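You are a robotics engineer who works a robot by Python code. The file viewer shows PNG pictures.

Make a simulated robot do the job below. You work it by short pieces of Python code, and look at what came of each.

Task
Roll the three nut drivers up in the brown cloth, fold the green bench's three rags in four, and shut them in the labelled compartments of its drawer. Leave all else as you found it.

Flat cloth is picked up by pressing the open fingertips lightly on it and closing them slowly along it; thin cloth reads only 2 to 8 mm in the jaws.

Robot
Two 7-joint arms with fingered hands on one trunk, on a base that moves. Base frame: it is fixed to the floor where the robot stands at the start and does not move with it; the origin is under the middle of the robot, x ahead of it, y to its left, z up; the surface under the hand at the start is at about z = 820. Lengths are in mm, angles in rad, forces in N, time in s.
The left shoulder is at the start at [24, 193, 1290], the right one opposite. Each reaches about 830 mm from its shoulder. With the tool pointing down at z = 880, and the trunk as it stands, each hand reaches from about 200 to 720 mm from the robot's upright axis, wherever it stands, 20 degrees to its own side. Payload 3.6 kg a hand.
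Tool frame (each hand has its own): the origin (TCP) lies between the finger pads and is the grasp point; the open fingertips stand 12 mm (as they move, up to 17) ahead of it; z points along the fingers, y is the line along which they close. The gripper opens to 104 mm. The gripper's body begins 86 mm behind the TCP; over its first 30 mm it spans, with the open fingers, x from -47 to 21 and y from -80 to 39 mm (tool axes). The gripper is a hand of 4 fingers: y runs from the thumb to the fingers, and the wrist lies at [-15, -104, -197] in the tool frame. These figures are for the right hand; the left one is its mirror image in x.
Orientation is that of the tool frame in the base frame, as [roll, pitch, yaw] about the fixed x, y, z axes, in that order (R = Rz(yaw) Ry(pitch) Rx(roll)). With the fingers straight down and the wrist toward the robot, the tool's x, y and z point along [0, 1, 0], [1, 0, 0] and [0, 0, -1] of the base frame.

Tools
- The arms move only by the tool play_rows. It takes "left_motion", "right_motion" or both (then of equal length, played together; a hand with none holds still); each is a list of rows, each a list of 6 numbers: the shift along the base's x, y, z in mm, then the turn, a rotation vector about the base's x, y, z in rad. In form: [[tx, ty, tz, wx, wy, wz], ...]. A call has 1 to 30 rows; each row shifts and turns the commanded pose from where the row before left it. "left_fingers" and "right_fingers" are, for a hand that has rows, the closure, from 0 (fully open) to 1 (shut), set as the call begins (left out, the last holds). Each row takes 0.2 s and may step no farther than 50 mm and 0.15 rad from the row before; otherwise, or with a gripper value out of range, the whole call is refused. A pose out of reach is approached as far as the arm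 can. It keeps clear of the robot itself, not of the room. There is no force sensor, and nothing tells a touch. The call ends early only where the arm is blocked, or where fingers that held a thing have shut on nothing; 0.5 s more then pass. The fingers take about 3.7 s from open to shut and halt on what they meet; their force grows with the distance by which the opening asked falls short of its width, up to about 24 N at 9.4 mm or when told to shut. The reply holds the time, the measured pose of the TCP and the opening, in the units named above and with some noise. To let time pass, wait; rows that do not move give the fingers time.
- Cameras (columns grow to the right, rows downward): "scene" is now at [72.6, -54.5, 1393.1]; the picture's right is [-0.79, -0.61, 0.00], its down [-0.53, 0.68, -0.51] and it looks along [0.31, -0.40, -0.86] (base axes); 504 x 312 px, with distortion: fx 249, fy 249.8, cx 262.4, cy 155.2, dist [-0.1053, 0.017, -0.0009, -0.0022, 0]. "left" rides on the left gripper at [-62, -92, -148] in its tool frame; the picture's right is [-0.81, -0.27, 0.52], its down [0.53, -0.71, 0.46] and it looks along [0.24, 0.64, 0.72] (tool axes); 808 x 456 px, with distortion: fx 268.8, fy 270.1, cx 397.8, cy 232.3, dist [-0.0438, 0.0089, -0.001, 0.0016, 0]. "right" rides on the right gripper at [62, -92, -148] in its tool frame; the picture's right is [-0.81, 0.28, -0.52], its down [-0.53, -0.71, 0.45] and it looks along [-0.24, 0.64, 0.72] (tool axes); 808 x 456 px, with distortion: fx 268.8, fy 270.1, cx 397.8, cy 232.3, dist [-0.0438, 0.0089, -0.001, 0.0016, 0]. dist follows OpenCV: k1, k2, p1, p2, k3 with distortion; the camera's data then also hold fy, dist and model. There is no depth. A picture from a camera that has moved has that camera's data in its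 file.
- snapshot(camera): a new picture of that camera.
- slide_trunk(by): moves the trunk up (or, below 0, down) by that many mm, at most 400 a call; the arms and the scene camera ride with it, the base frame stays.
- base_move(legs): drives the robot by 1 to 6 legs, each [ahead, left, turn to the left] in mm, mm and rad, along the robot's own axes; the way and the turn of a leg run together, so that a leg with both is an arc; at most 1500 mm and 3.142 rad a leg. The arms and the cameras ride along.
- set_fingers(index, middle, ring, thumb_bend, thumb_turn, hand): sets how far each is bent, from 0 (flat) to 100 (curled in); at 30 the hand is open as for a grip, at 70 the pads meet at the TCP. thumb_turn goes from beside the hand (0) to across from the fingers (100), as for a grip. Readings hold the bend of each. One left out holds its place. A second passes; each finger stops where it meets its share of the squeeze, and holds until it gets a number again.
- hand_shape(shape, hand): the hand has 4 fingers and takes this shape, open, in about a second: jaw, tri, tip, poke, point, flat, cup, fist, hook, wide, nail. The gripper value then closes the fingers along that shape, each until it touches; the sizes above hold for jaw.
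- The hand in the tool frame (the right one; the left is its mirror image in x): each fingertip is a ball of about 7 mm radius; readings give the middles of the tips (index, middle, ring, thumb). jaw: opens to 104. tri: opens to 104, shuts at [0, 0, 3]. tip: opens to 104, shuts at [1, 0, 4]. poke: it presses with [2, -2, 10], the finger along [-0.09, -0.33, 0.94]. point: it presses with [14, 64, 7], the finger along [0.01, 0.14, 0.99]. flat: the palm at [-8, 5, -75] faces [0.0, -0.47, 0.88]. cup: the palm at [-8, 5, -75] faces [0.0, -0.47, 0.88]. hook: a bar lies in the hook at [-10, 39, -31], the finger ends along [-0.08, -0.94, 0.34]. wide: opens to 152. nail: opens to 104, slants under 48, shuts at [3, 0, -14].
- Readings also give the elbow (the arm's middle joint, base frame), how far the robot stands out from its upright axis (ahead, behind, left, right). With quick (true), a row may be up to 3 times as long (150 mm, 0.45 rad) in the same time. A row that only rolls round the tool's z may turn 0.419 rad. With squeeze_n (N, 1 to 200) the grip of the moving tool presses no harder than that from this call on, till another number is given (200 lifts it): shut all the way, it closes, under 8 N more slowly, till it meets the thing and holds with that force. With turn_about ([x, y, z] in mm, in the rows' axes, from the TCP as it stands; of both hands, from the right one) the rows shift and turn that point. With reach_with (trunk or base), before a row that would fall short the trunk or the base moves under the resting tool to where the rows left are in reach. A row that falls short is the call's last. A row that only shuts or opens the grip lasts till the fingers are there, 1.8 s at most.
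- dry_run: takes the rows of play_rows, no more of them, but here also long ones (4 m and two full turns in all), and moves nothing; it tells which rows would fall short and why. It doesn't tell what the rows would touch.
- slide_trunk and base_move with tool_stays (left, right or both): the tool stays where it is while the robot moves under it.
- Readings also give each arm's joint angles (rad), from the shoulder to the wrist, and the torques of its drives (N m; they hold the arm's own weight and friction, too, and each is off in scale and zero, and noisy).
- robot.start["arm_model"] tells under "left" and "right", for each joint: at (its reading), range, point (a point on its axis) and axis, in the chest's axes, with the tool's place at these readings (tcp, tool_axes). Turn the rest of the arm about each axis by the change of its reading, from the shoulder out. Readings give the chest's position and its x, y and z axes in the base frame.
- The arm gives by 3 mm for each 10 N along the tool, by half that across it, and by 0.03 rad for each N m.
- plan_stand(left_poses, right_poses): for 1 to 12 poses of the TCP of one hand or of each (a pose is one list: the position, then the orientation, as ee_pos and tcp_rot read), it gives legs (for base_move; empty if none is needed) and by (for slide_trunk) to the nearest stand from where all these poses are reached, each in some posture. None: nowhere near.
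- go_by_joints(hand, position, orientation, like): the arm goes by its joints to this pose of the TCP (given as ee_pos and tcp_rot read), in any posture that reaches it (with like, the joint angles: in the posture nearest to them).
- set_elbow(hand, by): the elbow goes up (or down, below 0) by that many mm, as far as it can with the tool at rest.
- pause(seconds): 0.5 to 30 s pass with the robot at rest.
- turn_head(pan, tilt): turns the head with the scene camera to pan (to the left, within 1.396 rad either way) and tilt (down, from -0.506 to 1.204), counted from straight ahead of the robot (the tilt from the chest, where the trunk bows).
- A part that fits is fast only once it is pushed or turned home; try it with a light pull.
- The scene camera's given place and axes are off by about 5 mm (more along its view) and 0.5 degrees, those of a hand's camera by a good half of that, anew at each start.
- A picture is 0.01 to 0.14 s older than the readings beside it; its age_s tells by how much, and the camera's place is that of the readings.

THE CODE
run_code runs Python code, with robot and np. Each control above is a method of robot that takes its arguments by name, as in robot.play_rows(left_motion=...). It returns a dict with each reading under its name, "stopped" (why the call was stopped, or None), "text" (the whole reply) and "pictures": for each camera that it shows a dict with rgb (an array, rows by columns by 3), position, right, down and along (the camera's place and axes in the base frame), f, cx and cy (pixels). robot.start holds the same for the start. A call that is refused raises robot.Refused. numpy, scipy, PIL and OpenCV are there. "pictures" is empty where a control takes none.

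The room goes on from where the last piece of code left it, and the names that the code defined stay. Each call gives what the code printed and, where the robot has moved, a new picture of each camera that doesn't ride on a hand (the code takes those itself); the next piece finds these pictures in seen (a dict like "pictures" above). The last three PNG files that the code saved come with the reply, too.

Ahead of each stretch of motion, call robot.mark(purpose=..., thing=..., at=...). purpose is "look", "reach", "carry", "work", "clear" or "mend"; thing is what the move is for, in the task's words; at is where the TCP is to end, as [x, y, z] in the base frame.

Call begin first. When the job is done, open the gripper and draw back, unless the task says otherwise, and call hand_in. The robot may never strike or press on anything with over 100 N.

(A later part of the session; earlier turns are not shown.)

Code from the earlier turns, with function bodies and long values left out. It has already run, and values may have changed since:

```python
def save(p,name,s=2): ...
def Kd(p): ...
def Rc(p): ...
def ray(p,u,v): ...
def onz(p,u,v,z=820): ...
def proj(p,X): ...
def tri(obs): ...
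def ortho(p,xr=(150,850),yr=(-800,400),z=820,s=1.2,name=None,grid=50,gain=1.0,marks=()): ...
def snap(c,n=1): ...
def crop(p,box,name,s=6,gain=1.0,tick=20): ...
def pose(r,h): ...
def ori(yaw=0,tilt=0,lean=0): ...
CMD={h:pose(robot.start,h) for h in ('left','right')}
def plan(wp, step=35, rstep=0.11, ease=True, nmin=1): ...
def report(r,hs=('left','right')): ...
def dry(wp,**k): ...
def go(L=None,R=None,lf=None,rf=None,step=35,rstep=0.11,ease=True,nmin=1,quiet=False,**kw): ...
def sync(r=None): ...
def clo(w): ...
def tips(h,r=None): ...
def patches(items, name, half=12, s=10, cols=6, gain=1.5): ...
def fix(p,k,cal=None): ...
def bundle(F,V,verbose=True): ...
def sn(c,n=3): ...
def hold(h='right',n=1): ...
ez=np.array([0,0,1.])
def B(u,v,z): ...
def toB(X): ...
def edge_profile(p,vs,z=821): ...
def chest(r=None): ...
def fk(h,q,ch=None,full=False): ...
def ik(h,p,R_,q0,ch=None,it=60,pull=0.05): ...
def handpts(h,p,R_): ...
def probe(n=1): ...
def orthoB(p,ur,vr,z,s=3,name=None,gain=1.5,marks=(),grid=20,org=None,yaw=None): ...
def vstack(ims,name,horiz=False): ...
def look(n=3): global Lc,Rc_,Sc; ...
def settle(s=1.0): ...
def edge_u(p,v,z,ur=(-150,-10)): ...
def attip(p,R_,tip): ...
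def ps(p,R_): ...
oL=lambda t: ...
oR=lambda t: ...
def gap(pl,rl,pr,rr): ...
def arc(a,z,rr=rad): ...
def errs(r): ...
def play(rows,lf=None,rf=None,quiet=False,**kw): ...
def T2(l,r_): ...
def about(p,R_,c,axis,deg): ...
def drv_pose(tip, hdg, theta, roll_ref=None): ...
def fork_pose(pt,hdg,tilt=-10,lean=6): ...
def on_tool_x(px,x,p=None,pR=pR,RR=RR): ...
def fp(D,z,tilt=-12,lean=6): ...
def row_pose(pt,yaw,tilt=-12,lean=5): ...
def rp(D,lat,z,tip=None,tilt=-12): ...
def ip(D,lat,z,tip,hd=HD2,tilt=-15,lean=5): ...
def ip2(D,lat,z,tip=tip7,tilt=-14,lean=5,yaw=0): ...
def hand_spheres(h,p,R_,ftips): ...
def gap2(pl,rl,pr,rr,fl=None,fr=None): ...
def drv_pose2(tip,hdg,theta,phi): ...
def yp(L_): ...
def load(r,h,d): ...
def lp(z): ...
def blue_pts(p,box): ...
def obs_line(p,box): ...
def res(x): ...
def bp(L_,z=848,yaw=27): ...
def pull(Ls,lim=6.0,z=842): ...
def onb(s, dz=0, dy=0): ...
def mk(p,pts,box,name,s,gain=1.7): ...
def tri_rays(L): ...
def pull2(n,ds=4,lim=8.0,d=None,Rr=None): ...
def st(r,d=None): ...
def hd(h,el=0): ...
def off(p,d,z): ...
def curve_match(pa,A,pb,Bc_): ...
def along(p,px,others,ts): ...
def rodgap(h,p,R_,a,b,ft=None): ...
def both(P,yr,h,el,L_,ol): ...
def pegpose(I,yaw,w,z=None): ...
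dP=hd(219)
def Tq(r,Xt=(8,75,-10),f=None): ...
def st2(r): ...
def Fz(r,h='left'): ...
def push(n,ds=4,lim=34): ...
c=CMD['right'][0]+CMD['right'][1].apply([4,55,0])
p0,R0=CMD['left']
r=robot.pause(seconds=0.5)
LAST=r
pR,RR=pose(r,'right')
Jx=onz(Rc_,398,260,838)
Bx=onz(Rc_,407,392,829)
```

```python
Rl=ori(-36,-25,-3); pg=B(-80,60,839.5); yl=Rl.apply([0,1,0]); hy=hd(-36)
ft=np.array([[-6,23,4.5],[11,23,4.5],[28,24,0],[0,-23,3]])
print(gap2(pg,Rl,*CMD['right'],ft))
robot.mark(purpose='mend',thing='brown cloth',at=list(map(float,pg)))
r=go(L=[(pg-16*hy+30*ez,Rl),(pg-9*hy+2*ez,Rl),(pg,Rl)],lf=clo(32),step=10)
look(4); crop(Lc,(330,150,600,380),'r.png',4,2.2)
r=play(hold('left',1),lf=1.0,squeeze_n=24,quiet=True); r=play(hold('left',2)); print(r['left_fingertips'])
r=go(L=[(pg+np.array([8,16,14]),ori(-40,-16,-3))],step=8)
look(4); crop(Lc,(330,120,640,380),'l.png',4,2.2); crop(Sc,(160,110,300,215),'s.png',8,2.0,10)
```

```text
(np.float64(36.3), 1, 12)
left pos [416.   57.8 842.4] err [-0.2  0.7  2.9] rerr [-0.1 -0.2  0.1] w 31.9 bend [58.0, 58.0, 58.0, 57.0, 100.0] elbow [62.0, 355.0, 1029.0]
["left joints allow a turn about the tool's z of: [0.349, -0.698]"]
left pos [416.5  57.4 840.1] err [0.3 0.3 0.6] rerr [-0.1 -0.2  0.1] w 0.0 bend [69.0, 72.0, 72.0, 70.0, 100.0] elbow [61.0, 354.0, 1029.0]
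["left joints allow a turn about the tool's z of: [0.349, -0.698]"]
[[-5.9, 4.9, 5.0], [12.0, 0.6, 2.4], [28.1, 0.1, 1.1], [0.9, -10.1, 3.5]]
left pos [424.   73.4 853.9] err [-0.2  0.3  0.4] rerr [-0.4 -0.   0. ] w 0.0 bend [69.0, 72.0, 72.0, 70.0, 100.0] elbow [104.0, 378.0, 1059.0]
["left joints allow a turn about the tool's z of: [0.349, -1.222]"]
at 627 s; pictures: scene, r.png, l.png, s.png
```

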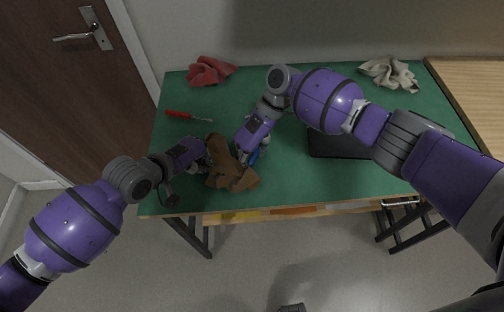

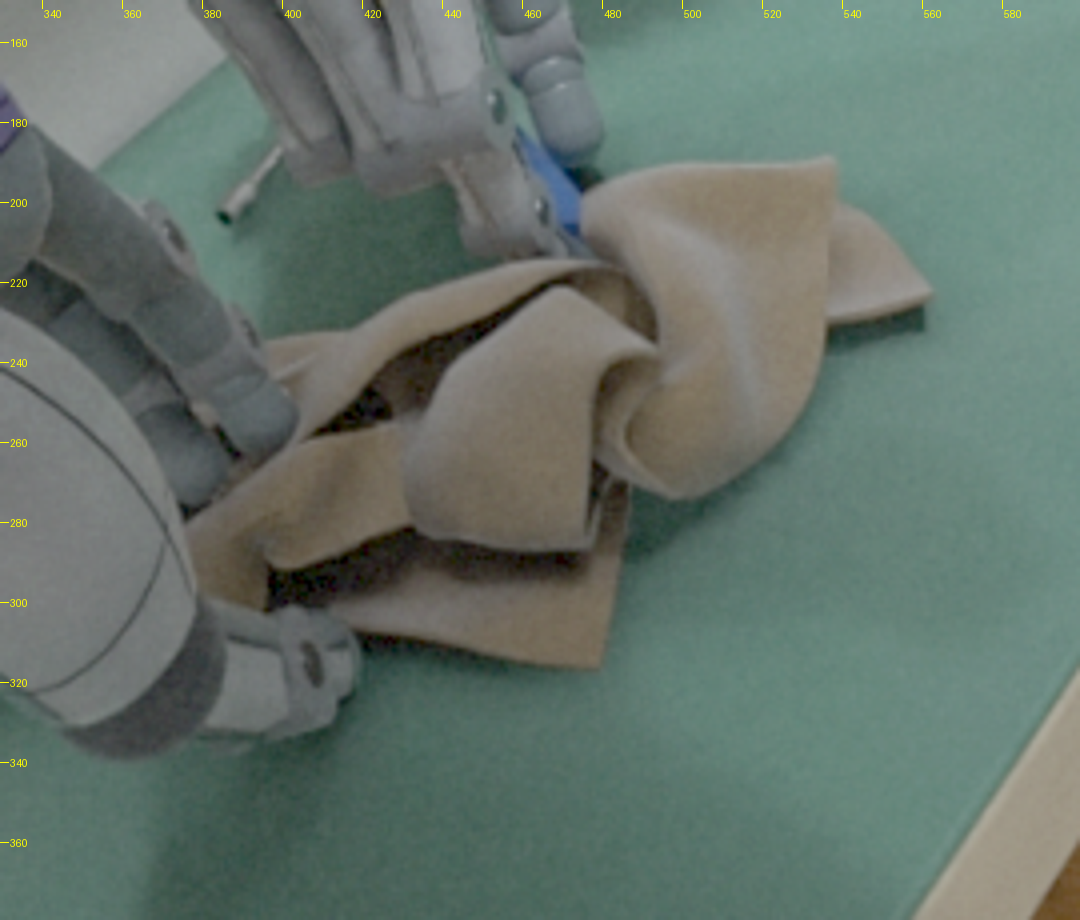

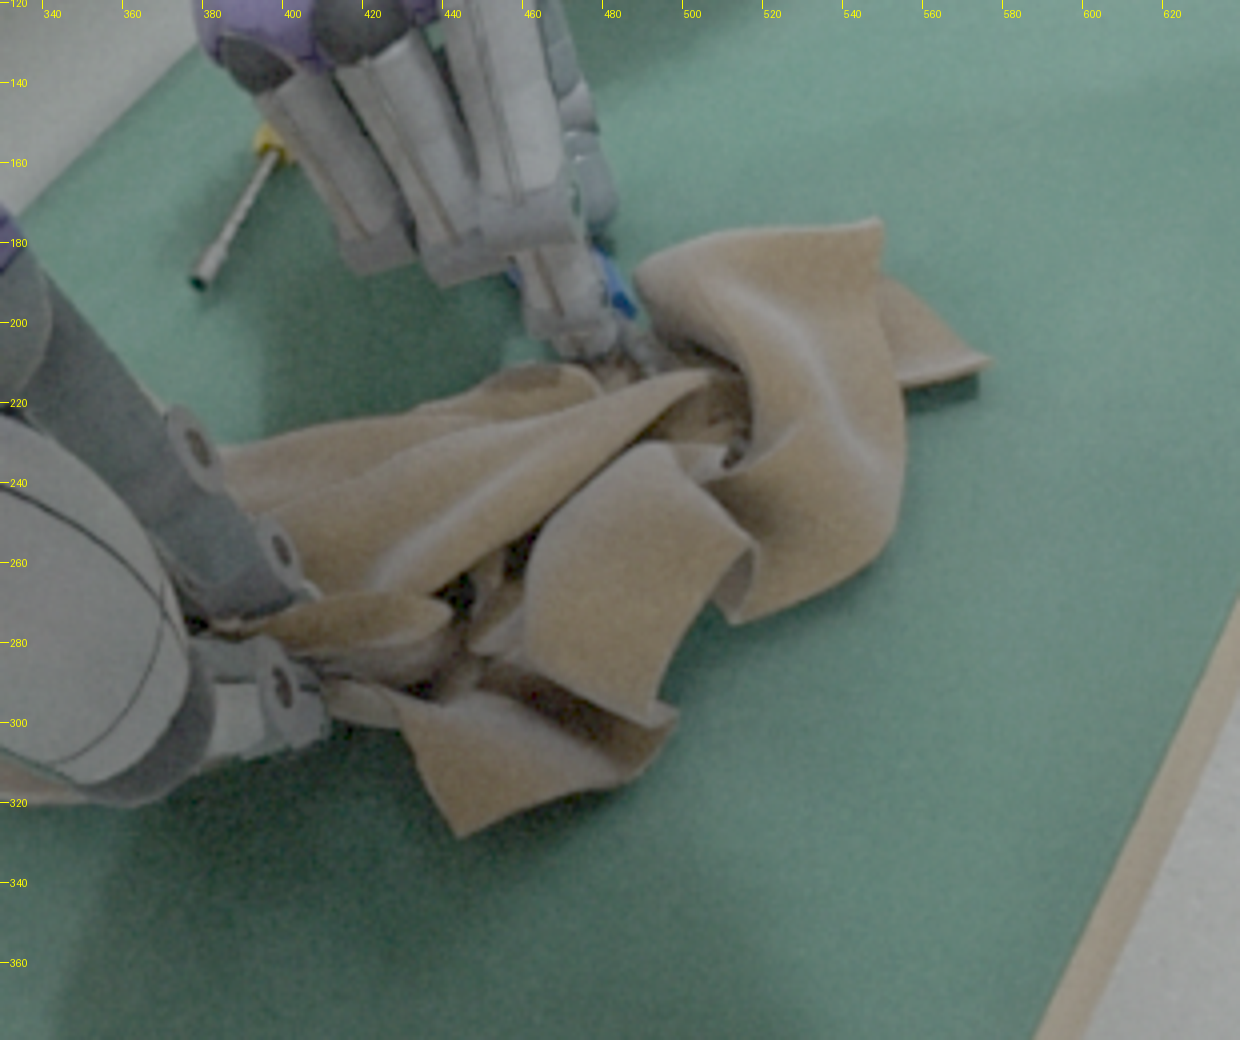

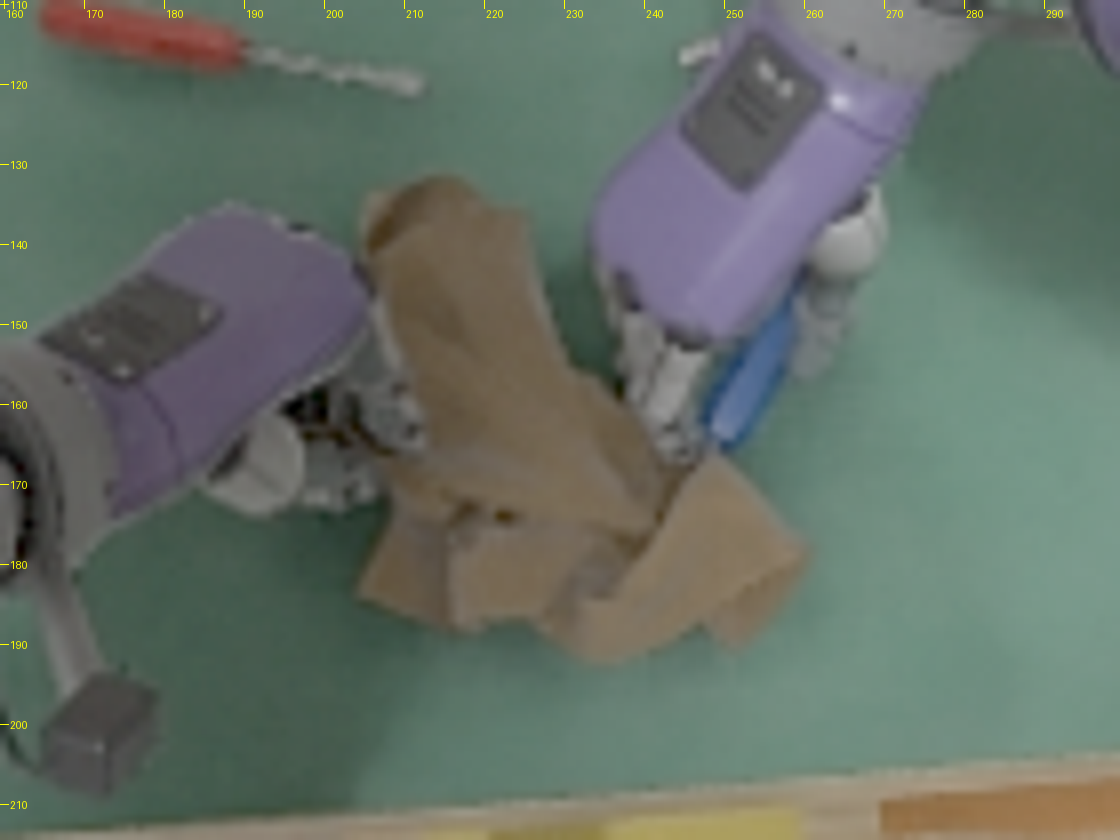

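```python
pr,Rr=CMD['right']; pr=pr+Rr.apply([-2,-11,0]); pr[2]=835; Rr=ori(119,0,0)
Rl=ori(-45,-6,-4)
robot.mark(purpose='mend',thing='brown cloth',at=list(map(float,B(5,110,850))))
r=go(L=[(B(-25,92,858),Rl)],R=[(pr,Rr)],rf=clo(68),step=9); st2(r)
for i in range(7):
    if Tq(LAST)>10: break
    r=go(L=[(CMD['left'][0]+9*hd(38)-1.2*ez,Rl)],step=9,quiet=True); print(toB(CMD['left'][0]).round(),end=' '); st2(r)
look(4); crop(Lc,(330,60,780,380),'l.png',3,2.2); crop(Sc,(160,110,300,215),'s.png',8,2.0,10); crop(Rc_,(280,130,520,400),'r.png',4,2.2)
```

```text
left pos [473.7  80.9 859.1] err [-1.1 -0.9  1.1] rerr [-0.3  0.2 -0.3] w 0.0 bend [69.0, 72.0, 72.0, 70.0, 100.0] elbow [175.0, 356.0, 1086.0]
right pos [438.2 -60.  833.5] err [ 1.  -0.1 -1.5] rerr [ 0.  -0.2 -0.5] w 56.0 bend [47.0, 96.0, 98.0, 49.0, 100.0] elbow [246.0, -260.9, 1106.0]
["left joints allow a turn about the tool's z of: [1.571, -3.142]", "right joints allow a turn about the tool's z of: [4.363, -0.524]"]
Didx 119.6 T 3.5 err 0.7 z -1.5 idx [-1.9, 36.8, 3.5] th [2.4, -31.2, 2.9] [69.0, 72.0, 72.0, 70.0] None
[-19.  98. 857.] Didx 124.7 T 6.5 err 1.8 z -1.5 idx [-2.7, 38.0, 2.6] th [2.6, -32.2, 1.9] [69.0, 72.0, 72.0, 70.0] None
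[-12. 105. 856.] Didx 129.7 T 9.7 err 3.1 z -1.1 idx [-2.6, 37.9, 2.3] th [5.0, -32.6, 3.3] [69.0, 72.0, 72.0, 70.0] None
[ -6. 111. 854.] Didx 134.4 T 13.4 err 4.8 z -0.5 idx [-3.2, 40.2, 3.9] th [6.1, -31.4, 2.4] [69.0, 72.0, 72.0, 70.0] None
at 634 s; pictures: scene, l.png, s.png, r.png
```

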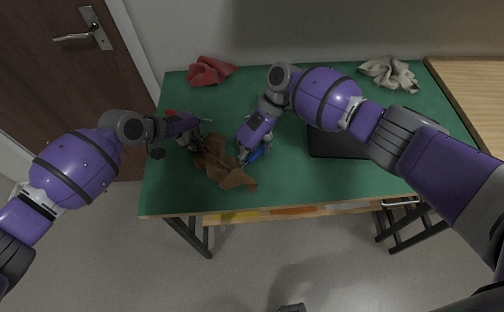

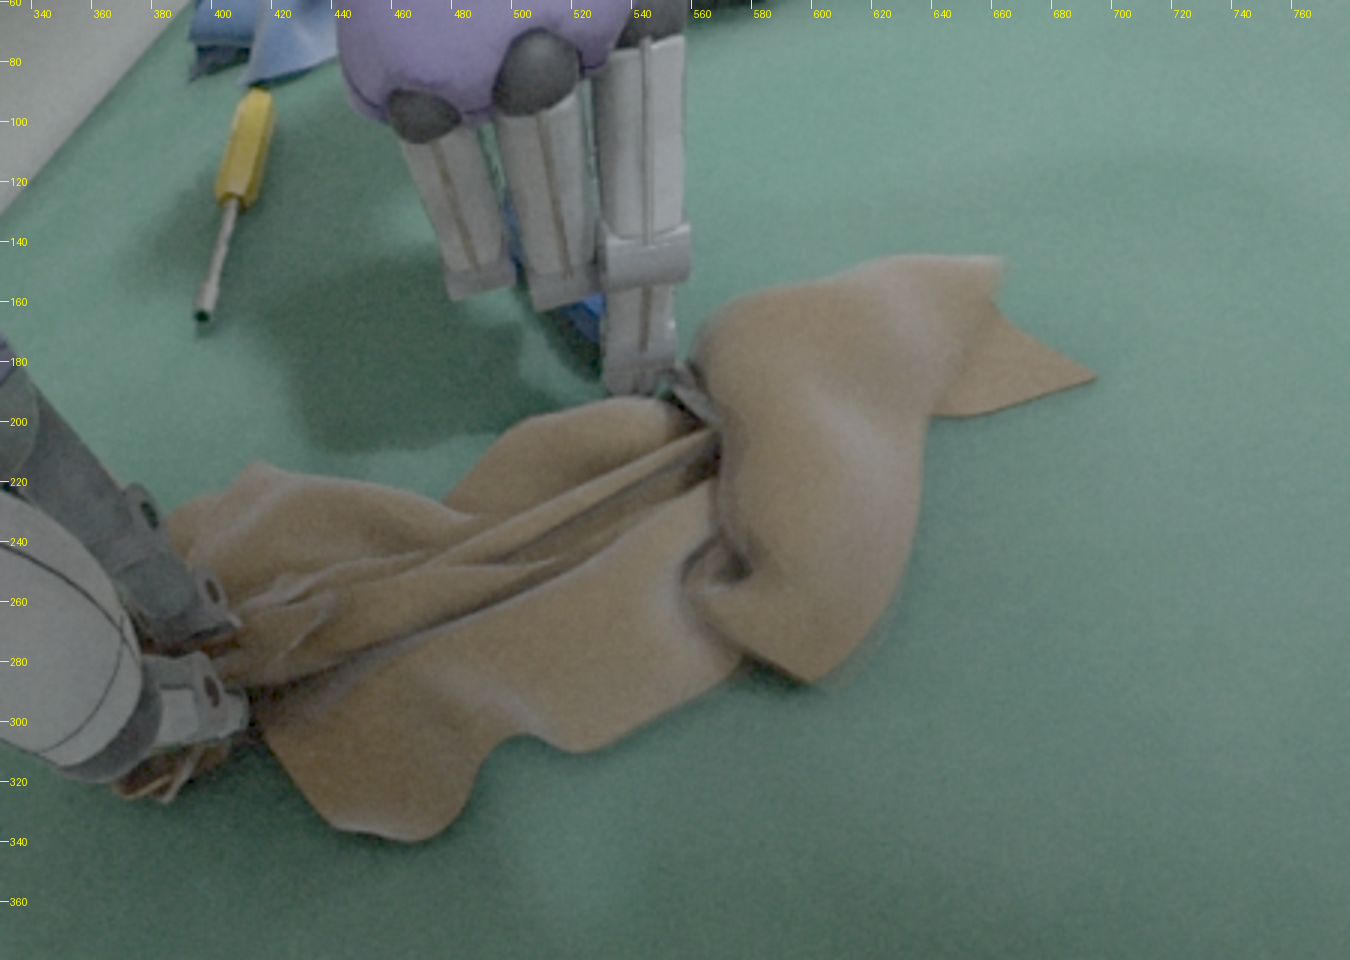

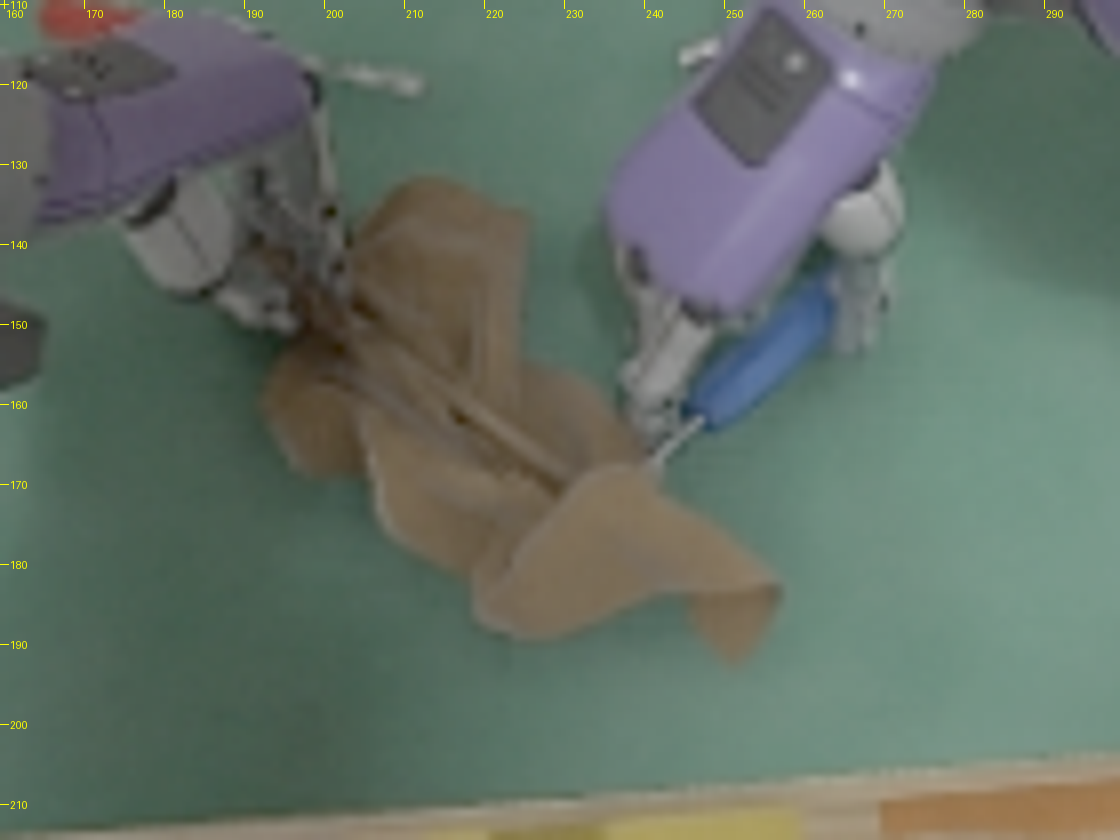

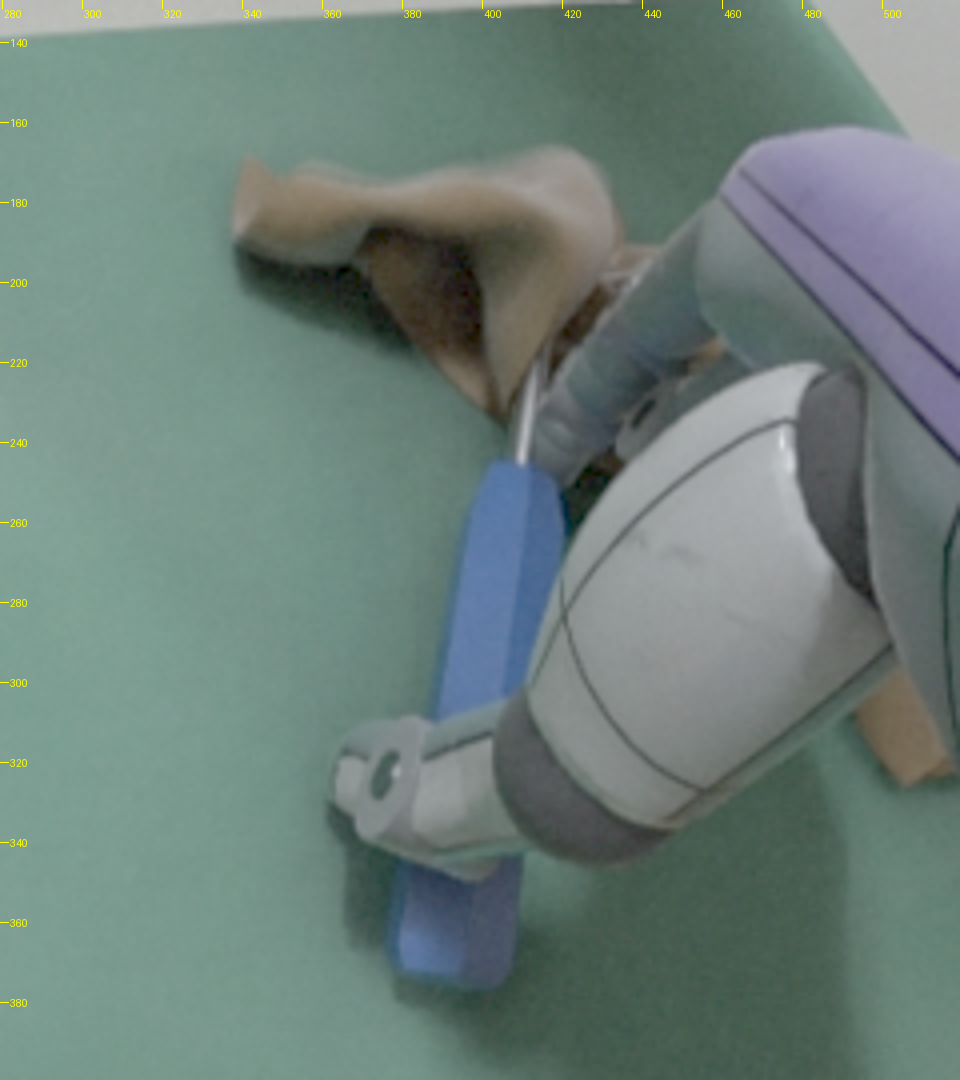

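```python
def lpull(n,ds=6,lim=34,h=38):
    T0=0
    for i in range(n):
        r=go(L=[(CMD['left'][0]+ds*hd(h)-0.8*ez,CMD['left'][1])],step=9,quiet=True); print(toB(CMD['left'][0]).round(),round(load(r,'left',-hd(h)),1),end=' '); st2(r); T=Tq(r)
        if r['stopped'] or T>lim or T<T0-7: break
        T0=T
lpull(9,6,33)
look(4); crop(Lc,(330,60,780,380),'l.png',3,2.2); crop(Sc,(160,110,300,215),'s.png',8,2.0,10); crop(Rc_,(280,130,520,400),'r.png',4,2.2)
```

```text
[ -2. 115. 854.] 7.3 Didx 137.7 T 15.4 err 5.5 z -0.3 idx [-3.2, 40.2, 3.9] th [6.1, -31.4, 2.4] [68.0, 72.0, 72.0, 70.0] None
[  2. 120. 853.] 8.3 Didx 141.2 T 17.3 err 6.3 z -0.2 idx [-3.5, 41.0, 3.1] th [7.3, -31.2, 3.6] [67.0, 72.0, 72.0, 71.0] None
[  7. 124. 852.] 9.0 Didx 146.6 T 18.1 err 5.8 z -0.3 idx [-3.5, 41.0, 3.1] th [9.8, -31.3, 2.6] [66.0, 72.0, 72.0, 71.0] None
[ 11. 128. 851.] 8.9 Didx 151.7 T 18.0 err 6.1 z 0.1 idx [-3.5, 41.0, 3.1] th [9.8, -31.3, 2.6] [66.0, 74.0, 72.0, 73.0] None
[ 15. 133. 850.] 9.7 Didx 155.2 T 21.3 err 7.4 z 0.3 idx [-2.6, 41.6, 2.7] th [9.9, -29.4, 2.8] [66.0, 74.0, 72.0, 73.0] None
[ 19. 137. 850.] 11.7 Didx 157.3 T 24.3 err 8.7 z 0.6 idx [-2.6, 41.6, 2.7] th [9.9, -29.4, 2.8] [66.0, 74.0, 72.0, 73.0] None
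[ 24. 141. 849.] 14.0 Didx 159.4 T 27.1 err 9.8 z 1.0 idx [-3.2, 43.4, 2.7] th [10.3, -28.6, 2.7] [66.0, 74.0, 72.0, 73.0] None
[ 28. 145. 848.] 11.1 Didx 169.5 T 24.5 err 8.6 z 0.7 idx [-3.2, 43.4, 2.7] th [10.3, -28.6, 2.7] [65.0, 75.0, 72.0, 74.0] None
[ 32. 150. 847.] 12.9 Didx 172.3 T 26.8 err 9.6 z 1.2 idx [-3.2, 43.4, 2.7] th [10.3, -28.6, 2.7] [65.0, 75.0, 72.0, 75.0] None
at 644 s; pictures: scene, l.png, s.png, r.png
```

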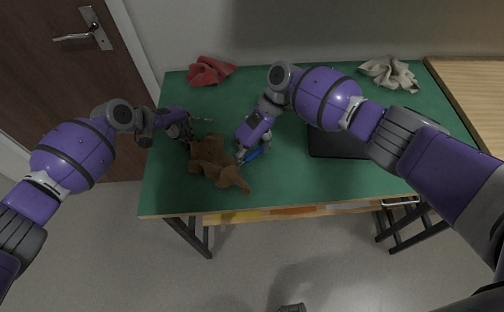

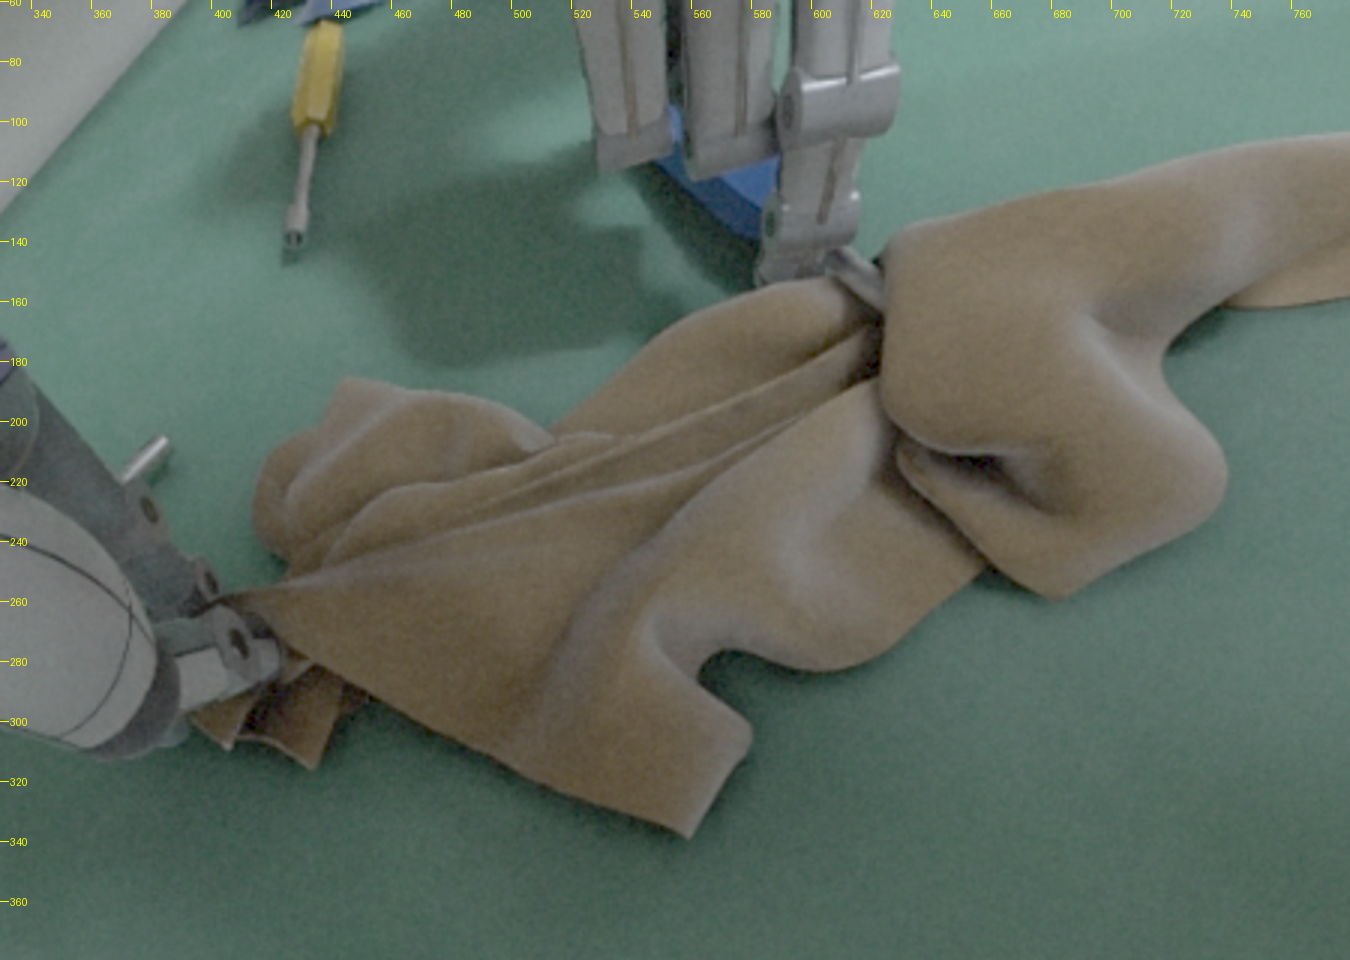

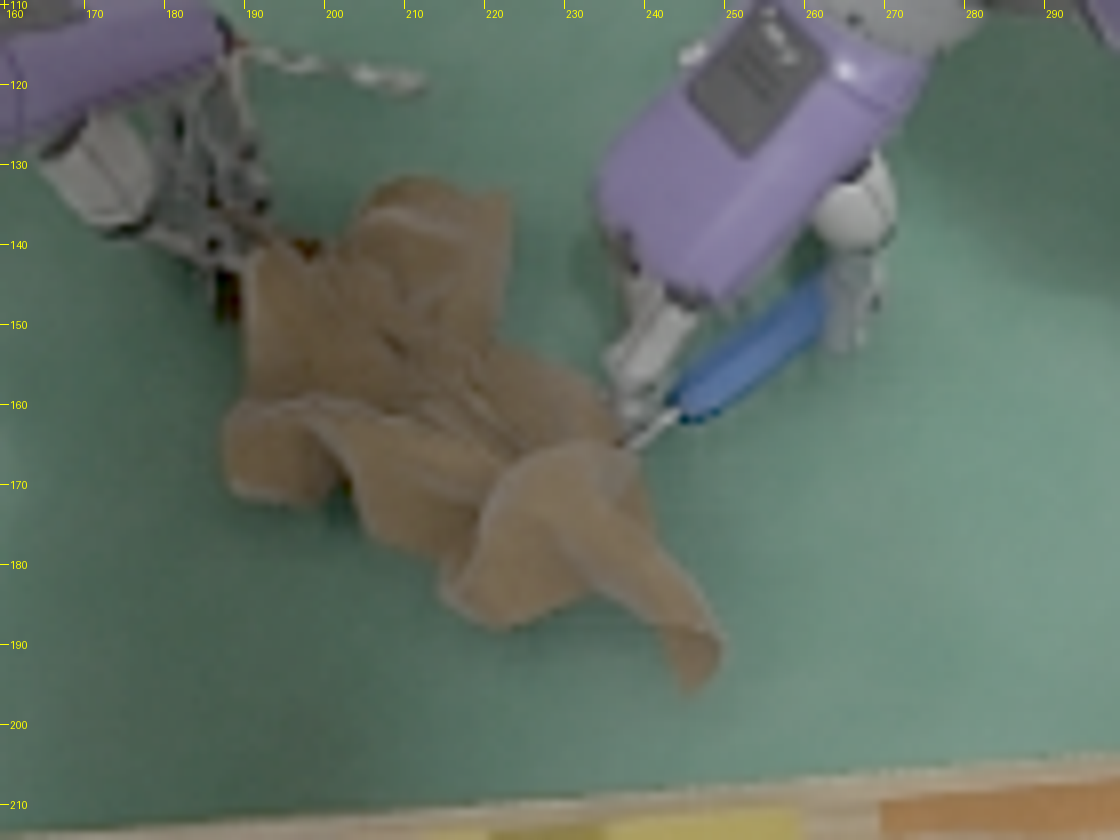

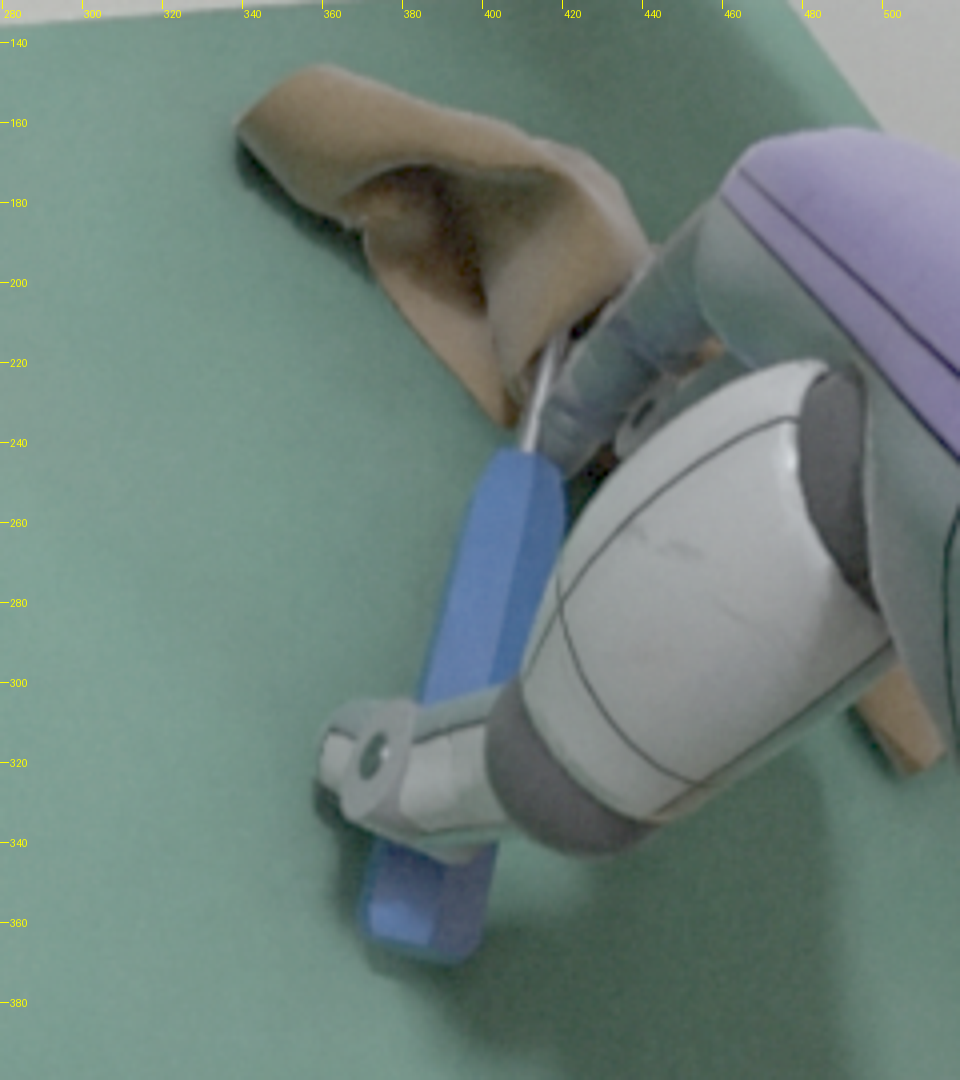

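```python
look(300)
print(CMD)
```

```text
{'left': (array([538.62145397, 131.69948343, 847.2       ]), Rotation.from_matrix(array([[ 0.7105402 ,  0.70323318,  0.02440746],
                            [ 0.70022841, -0.70323318, -0.12305801],
                            [-0.06937434,  0.10452846, -0.99209929]]))), 'right': (array([437.21720802, -59.90383882, 835.        ]), Rotation.from_matrix(array([[-8.74619707e-01, -4.84809620e-01, -1.07779761e-18],
                            [-4.84809620e-01,  8.74619707e-01,  7.29148073e-19],
                            [ 5.89165026e-19,  1.16025392e-18, -1.00000000e+00]])))}
at 644 s; pictures: none, as the robot has not moved
```

```python
look(3)
save(Sc,'s.png',3); save(Lc,'l.png',2); save(Rc_,'r.png',2)
print(LAST.keys() if isinstance(LAST,dict) else type(LAST))
```

```text
dict_keys(['stopped', 'text', 'clock', 'left_ee_pos', 'left_tcp_rot', 'left_gripper_width', 'left_shape', 'left_bend', 'left_fingertips', 'left_joint angles', 'left_joint torques', 'left_elbow', 'right_ee_pos', 'right_tcp_rot', 'right_gripper_width', 'right_shape', 'right_bend', 'right_fingertips', 'right_joint angles', 'right_joint torques', 'right_elbow', "left joints allow a turn about the tool's z of", 'trunk travel left (down, up)', 'robot x, y, heading', 'stands out', 'chest position', 'chest axes', 'head pan, tilt', 'pictures'])
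at 644 s; pictures: s.png, l.png, r.png
```

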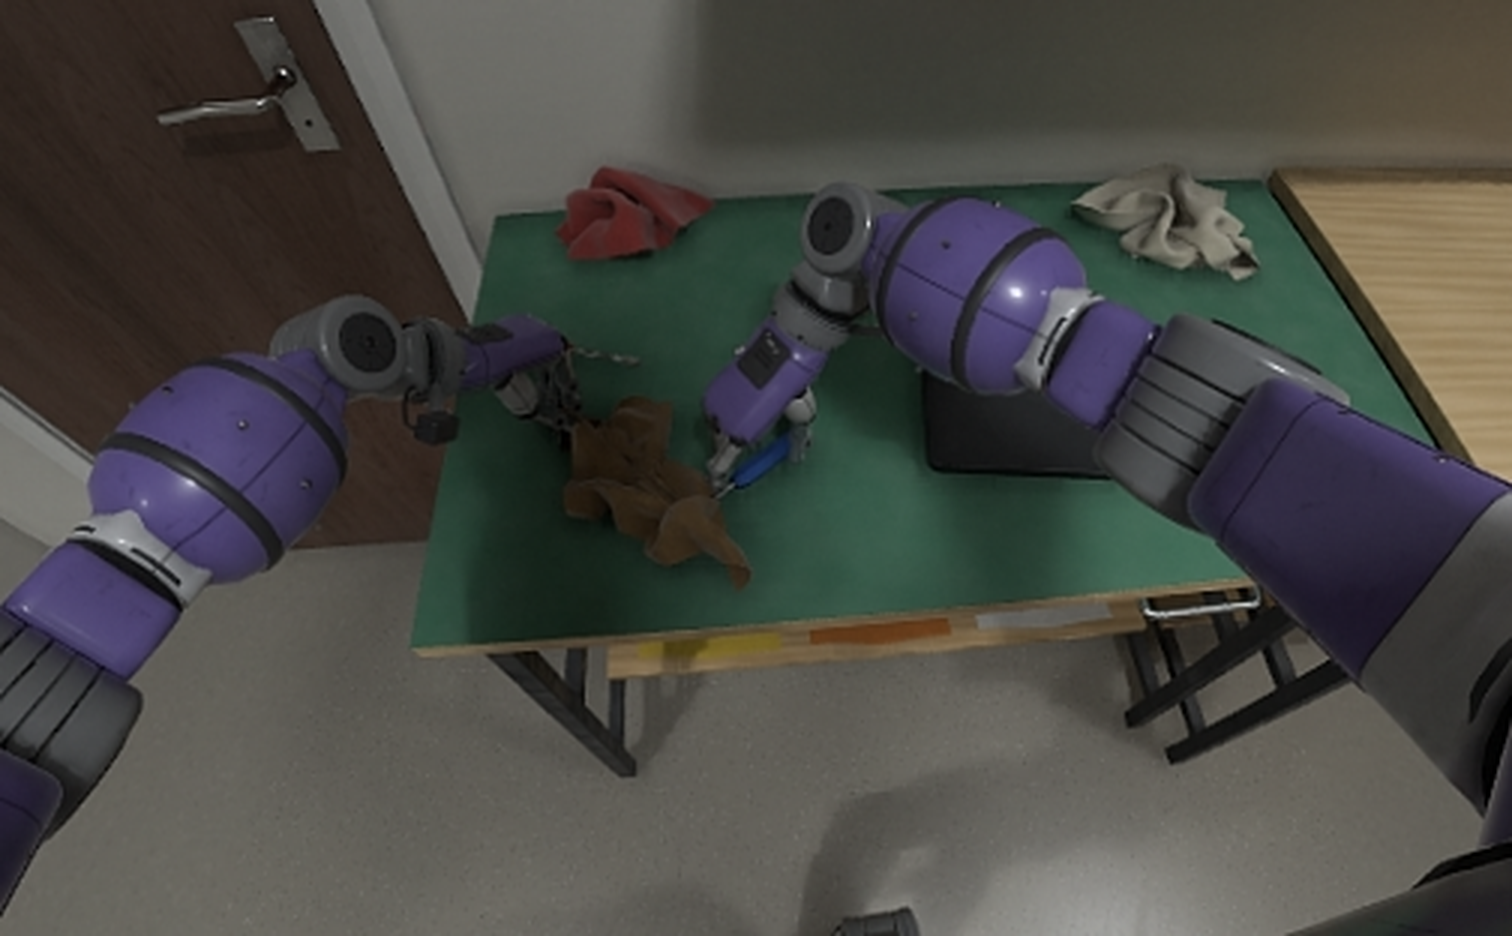

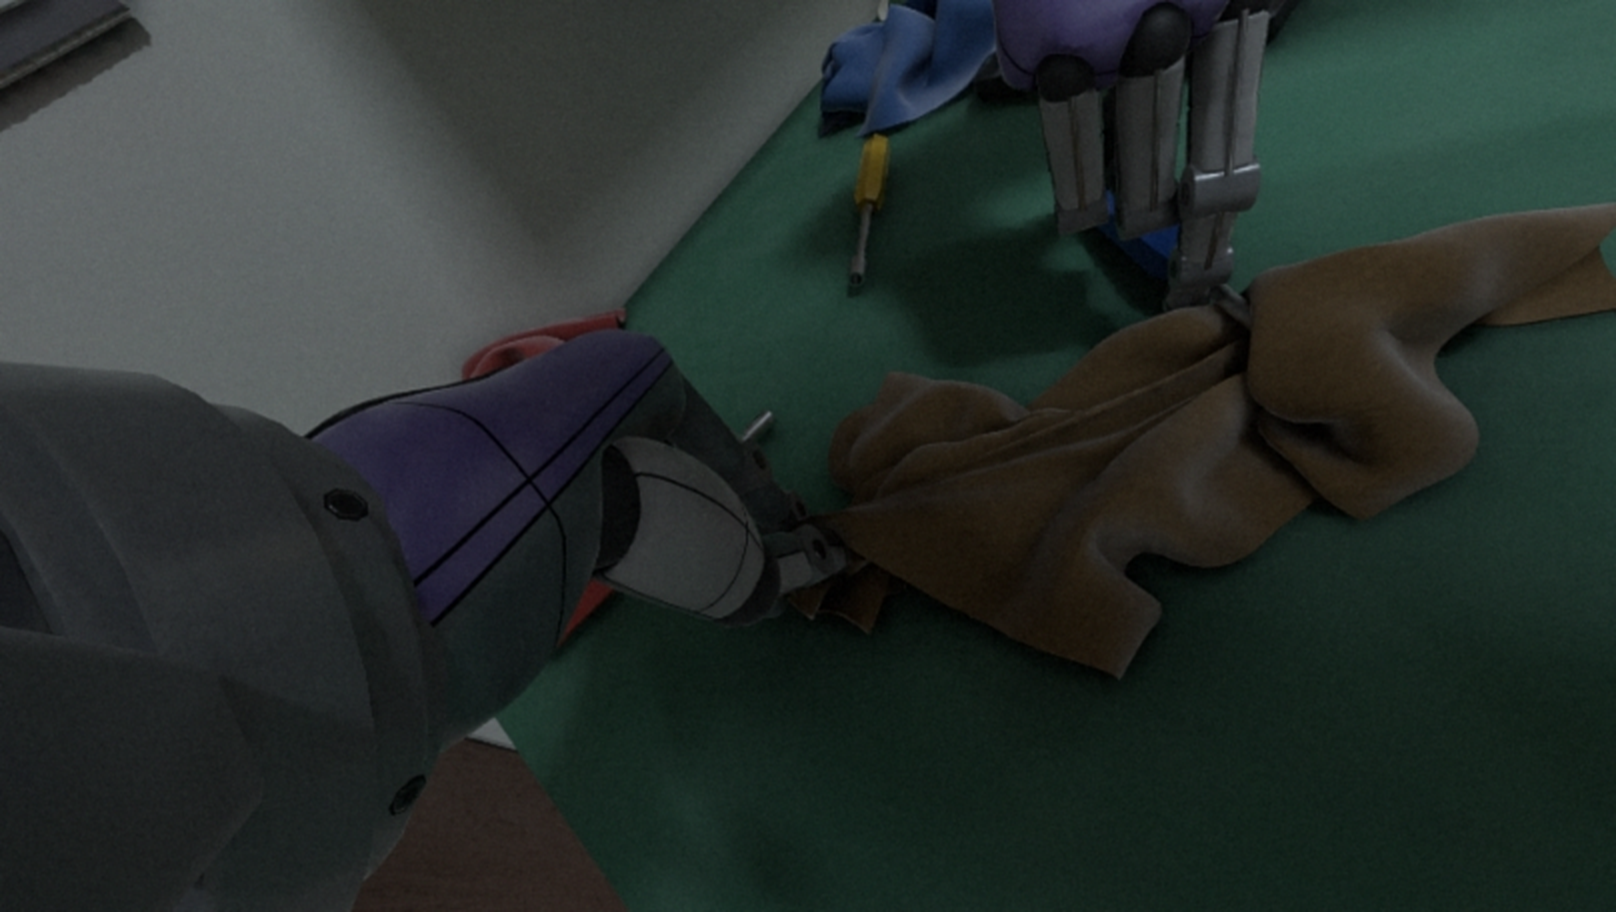

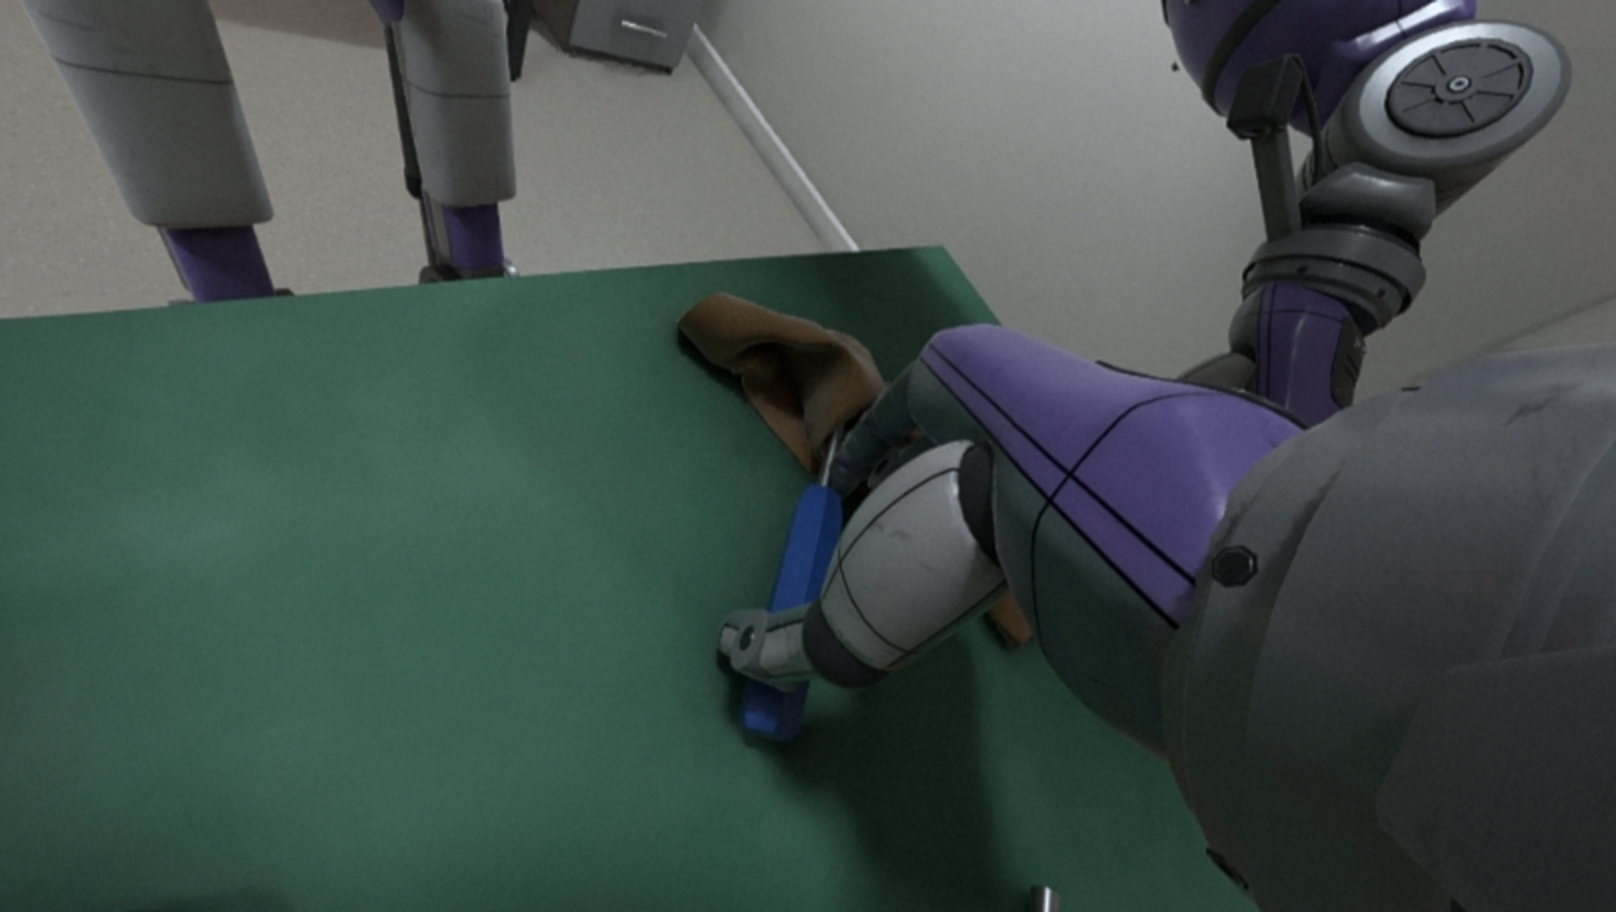

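```python
robot.mark(purpose='mend',thing='blue nut driver caught in the brown cloth',at=[430,-66,835])
p,R_=CMD['left']
r=go(L=[(np.array([p[0],p[1],828.0]),R_)],step=8,quiet=True); print(pose(r,'left')[0].round(1), round(load(r,'left',-hd(38)),1), round(load(r,'left',ez),1)); st2(r)
push(4,3.5,35)
look(3); crop(Lc,(380,80,808,350),'l.png',3,1.6); crop(Rc_,(300,110,560,390),'r.png',3,1.3)
```

```text
[531.  122.4 833. ] 11.7 5.0
Didx 173.3 T 27.7 err 9.2 z 1.0 idx [-3.2, 43.4, 2.7] th [10.3, -28.6, 2.7] [65.0, 75.0, 72.0, 75.0] None
Didx 178.7 T 23.1 err 7.4 z -0.2 idx [-3.2, 43.4, 2.7] th [10.1, -29.8, 3.2] [68.0, 75.0, 72.0, 76.0] None
Didx 180.6 T 25.9 err 8.8 z 0.9 idx [-3.2, 43.4, 2.7] th [10.1, -29.8, 3.2] [68.0, 75.0, 72.0, 76.0] None
Didx 182.7 T 27.3 err 9.9 z 0.7 idx [-3.2, 43.4, 2.7] th [10.1, -29.8, 3.2] [68.0, 75.0, 72.0, 76.0] None
Didx 187.4 T 25.7 err 8.6 z 0.9 idx [-3.2, 43.4, 2.7] th [10.1, -29.8, 3.2] [70.0, 75.0, 72.0, 76.0] None
at 650 s; pictures: scene, l.png, r.png
```

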